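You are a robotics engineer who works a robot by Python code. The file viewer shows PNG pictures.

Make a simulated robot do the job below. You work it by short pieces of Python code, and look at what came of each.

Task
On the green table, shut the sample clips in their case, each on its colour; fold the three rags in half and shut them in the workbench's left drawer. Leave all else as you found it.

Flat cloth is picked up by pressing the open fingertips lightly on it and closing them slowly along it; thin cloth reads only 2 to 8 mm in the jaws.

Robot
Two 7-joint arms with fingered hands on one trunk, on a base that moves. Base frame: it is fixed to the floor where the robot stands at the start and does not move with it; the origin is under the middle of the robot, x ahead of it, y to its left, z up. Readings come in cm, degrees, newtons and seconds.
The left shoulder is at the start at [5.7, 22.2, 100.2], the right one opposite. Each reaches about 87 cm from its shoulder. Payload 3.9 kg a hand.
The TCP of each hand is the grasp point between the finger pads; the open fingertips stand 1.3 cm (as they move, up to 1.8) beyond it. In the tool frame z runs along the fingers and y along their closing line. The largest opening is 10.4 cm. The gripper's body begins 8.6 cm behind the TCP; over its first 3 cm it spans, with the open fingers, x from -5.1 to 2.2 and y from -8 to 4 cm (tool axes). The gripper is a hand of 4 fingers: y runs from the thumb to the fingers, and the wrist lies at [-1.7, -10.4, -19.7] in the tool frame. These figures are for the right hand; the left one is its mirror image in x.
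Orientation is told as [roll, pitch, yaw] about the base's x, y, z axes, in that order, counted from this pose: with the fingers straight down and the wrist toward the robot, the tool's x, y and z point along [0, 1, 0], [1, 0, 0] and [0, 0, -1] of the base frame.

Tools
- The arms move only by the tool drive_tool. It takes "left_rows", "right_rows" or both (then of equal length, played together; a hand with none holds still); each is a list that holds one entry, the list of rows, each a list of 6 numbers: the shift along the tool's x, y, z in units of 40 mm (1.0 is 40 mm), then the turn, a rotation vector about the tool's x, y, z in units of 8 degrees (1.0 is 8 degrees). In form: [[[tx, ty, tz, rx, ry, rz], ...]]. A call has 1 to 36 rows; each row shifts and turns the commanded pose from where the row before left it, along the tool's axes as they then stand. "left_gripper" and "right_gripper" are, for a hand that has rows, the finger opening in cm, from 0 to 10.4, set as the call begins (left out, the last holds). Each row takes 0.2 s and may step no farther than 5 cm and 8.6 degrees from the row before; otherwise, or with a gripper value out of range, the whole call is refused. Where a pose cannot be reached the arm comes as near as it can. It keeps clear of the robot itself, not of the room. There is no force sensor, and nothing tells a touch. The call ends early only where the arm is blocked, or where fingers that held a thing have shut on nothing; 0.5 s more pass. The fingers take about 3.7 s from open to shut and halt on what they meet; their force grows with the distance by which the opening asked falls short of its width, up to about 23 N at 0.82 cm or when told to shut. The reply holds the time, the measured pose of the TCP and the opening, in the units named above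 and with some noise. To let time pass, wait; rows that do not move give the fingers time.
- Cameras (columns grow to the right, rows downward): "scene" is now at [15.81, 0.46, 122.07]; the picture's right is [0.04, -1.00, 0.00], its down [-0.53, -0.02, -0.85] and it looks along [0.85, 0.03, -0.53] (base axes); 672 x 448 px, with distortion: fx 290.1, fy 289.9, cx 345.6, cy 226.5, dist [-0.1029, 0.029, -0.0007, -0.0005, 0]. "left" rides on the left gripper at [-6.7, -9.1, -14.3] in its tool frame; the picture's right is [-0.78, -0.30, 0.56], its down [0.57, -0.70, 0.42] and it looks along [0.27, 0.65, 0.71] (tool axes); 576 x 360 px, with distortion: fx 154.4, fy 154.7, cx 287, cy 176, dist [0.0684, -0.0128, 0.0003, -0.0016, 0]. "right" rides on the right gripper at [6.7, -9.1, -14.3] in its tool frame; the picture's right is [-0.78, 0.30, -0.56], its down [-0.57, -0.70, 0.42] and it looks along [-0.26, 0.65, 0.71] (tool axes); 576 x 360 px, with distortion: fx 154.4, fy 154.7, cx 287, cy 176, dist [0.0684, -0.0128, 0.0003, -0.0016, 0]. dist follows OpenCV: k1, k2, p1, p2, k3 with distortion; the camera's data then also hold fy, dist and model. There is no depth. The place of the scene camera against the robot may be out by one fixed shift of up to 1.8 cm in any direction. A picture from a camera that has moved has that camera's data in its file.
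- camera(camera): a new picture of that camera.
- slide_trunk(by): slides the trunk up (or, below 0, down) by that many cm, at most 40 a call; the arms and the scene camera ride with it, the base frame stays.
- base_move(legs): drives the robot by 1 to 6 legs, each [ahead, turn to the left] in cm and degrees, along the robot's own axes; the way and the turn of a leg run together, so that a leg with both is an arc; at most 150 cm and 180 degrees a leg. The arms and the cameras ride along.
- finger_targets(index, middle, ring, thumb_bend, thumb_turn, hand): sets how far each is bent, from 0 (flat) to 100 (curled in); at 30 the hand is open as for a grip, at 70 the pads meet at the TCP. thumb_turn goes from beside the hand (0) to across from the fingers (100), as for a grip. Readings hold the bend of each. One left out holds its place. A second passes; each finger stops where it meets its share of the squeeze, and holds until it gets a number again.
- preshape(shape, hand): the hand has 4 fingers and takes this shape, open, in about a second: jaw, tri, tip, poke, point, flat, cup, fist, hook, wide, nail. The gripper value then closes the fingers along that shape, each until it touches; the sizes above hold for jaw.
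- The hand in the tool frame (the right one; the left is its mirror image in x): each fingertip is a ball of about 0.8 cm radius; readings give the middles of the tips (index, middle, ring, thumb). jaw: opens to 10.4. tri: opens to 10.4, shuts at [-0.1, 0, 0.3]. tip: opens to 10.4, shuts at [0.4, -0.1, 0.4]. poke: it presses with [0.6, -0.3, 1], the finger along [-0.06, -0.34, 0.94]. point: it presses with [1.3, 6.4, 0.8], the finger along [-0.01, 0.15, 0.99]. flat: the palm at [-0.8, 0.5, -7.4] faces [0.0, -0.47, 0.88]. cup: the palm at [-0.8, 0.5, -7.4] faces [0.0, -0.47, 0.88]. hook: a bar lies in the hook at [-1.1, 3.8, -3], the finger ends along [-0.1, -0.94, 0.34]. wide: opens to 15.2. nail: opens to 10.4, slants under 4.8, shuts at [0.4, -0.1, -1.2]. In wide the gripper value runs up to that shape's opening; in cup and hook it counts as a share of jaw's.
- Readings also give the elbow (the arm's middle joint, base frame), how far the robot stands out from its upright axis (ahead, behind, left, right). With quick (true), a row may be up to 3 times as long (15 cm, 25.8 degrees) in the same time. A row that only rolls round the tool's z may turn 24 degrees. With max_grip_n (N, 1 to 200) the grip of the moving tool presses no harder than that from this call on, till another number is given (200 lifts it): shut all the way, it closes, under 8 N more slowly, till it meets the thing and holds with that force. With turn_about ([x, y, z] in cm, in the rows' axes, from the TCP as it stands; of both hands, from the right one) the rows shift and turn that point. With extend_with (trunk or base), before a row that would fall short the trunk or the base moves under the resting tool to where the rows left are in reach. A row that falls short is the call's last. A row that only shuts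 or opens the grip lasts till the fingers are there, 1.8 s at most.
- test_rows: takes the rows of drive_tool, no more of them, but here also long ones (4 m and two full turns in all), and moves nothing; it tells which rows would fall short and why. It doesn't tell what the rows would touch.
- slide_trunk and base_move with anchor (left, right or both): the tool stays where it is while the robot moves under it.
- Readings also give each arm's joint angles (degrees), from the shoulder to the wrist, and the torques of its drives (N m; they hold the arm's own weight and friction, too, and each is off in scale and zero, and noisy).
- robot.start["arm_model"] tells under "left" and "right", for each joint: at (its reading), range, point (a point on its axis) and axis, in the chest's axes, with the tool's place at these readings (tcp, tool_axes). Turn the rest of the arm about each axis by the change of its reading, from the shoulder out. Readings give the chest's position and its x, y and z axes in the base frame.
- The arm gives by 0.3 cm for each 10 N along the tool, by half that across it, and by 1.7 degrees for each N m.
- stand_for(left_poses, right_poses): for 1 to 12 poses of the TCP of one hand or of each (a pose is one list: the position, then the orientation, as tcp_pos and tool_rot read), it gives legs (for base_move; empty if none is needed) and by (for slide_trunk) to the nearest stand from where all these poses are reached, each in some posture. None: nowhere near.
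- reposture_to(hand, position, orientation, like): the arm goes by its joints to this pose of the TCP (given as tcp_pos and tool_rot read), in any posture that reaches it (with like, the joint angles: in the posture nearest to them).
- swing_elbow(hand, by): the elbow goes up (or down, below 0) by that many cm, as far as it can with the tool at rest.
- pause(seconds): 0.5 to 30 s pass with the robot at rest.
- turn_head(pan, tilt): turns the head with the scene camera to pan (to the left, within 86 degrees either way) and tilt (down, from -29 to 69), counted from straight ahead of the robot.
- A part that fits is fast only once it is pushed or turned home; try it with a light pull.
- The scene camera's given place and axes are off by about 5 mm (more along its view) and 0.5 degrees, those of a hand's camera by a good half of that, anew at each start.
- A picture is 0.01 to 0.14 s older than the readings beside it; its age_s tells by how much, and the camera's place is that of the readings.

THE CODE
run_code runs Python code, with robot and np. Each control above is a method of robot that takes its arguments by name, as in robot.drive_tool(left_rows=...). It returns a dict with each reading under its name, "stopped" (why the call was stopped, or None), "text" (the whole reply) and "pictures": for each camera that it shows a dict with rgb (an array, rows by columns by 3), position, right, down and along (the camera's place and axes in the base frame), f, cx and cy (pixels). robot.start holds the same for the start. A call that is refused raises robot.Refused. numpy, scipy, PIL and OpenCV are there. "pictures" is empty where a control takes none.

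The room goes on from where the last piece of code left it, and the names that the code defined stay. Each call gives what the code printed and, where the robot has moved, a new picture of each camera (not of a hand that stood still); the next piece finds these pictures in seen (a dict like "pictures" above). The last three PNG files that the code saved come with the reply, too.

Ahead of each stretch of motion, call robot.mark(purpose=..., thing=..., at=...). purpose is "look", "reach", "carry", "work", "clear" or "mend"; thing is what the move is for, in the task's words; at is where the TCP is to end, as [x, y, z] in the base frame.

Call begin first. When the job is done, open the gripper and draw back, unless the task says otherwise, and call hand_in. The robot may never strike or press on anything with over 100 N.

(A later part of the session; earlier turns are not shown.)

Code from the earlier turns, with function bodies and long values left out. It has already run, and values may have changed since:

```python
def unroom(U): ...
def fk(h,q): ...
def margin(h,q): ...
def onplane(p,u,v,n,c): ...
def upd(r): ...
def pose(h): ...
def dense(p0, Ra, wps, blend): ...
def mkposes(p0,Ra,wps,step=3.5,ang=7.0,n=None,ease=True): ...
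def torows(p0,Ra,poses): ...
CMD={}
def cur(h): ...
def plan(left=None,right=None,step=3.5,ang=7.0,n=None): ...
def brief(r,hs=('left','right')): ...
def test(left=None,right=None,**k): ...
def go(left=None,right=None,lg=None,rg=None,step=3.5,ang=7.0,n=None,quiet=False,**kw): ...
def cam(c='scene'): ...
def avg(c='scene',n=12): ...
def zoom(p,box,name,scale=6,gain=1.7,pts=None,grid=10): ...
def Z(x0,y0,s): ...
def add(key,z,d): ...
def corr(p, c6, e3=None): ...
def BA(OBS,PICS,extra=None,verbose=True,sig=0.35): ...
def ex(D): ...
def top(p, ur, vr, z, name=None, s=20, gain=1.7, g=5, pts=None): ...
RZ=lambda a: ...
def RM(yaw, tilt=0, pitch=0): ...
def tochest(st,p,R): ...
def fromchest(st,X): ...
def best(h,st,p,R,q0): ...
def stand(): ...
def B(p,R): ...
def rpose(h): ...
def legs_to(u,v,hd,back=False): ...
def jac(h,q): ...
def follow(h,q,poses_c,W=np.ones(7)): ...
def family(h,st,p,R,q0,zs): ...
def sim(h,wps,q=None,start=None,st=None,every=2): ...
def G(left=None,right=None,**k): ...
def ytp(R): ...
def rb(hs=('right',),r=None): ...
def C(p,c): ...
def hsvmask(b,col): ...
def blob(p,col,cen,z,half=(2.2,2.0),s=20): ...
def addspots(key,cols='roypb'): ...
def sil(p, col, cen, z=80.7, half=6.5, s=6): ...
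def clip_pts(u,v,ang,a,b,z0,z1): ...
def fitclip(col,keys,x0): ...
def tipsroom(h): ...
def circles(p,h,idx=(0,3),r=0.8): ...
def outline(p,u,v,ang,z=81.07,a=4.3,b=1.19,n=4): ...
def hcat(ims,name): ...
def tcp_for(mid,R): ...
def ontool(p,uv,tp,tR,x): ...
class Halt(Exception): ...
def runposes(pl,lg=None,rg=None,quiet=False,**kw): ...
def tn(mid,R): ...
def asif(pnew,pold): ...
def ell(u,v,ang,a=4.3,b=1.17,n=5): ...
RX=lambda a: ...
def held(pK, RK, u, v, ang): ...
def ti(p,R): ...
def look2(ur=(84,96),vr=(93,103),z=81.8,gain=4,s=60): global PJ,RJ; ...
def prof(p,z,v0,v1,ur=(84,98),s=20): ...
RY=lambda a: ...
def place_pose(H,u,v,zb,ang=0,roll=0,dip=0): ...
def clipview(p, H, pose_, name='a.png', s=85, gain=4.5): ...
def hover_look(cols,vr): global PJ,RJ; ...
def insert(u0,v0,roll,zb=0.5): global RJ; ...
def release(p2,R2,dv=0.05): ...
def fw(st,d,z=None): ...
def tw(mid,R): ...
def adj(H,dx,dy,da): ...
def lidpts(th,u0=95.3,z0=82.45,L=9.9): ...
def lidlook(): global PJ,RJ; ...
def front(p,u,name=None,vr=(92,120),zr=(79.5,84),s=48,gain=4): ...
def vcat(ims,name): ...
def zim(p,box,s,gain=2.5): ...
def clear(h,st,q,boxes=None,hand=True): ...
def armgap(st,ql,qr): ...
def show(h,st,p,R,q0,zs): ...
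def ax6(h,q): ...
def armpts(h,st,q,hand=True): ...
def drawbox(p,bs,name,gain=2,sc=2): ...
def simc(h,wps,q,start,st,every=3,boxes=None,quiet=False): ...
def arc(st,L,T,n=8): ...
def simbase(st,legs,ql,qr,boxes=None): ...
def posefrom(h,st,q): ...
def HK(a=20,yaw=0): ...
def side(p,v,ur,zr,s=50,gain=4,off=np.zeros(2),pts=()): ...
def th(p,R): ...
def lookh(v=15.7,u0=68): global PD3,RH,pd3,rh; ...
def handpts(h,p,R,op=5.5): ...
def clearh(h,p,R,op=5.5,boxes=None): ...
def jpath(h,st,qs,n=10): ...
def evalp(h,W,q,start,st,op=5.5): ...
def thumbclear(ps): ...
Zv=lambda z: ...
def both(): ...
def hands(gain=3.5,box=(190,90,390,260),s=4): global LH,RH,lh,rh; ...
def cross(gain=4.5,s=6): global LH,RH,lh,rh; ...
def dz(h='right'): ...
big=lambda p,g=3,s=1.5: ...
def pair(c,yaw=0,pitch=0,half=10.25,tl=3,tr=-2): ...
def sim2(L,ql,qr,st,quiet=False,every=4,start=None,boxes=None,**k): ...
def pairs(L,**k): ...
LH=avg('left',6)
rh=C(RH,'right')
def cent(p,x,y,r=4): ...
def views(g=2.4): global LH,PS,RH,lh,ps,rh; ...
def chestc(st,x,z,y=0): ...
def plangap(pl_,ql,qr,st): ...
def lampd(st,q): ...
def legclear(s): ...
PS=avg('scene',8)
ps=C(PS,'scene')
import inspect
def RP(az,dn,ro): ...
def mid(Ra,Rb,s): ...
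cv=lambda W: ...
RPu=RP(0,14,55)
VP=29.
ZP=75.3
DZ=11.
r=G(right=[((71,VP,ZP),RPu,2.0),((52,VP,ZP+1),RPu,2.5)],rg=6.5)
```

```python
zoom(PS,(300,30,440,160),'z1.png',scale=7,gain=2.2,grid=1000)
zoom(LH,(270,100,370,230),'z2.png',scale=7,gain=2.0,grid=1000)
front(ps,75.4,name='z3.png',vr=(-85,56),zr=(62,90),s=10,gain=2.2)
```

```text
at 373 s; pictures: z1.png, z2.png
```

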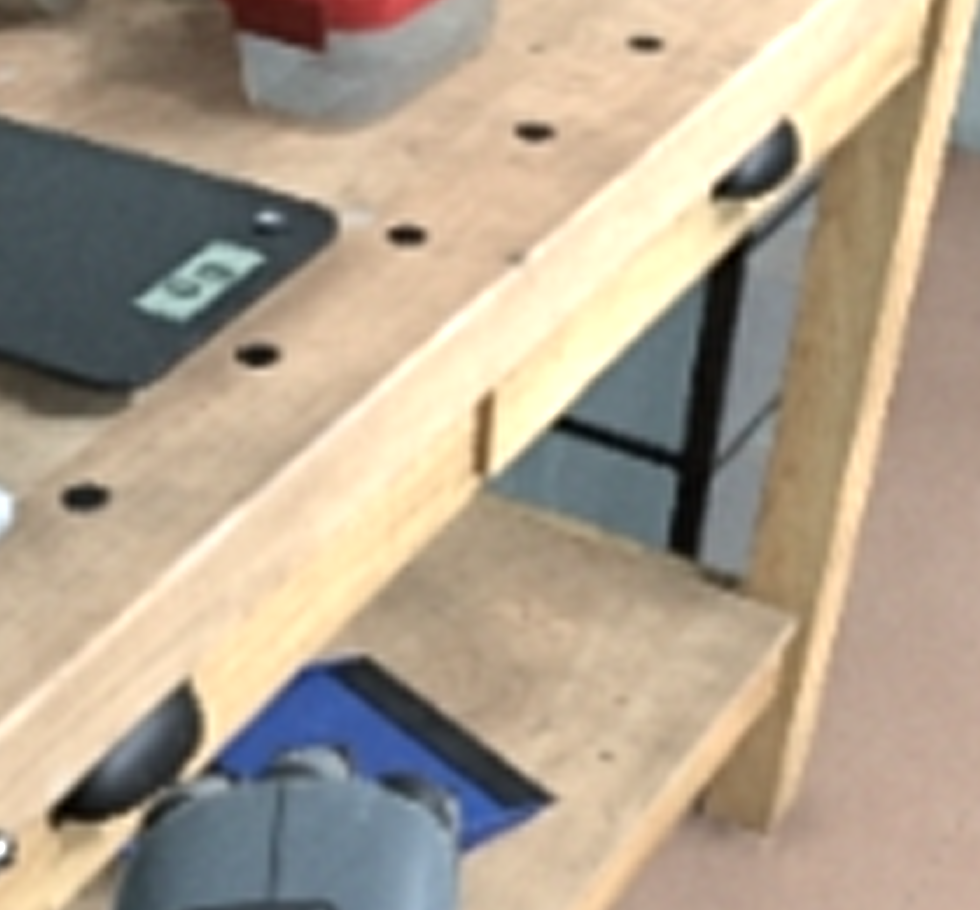

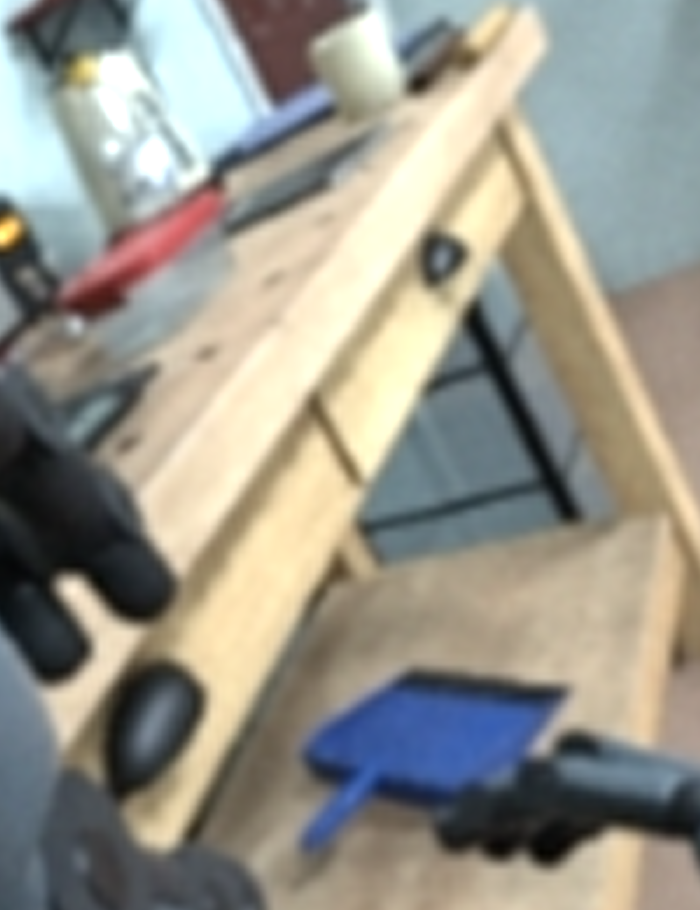

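Request:
hand_in()

```text
Handed in.
```

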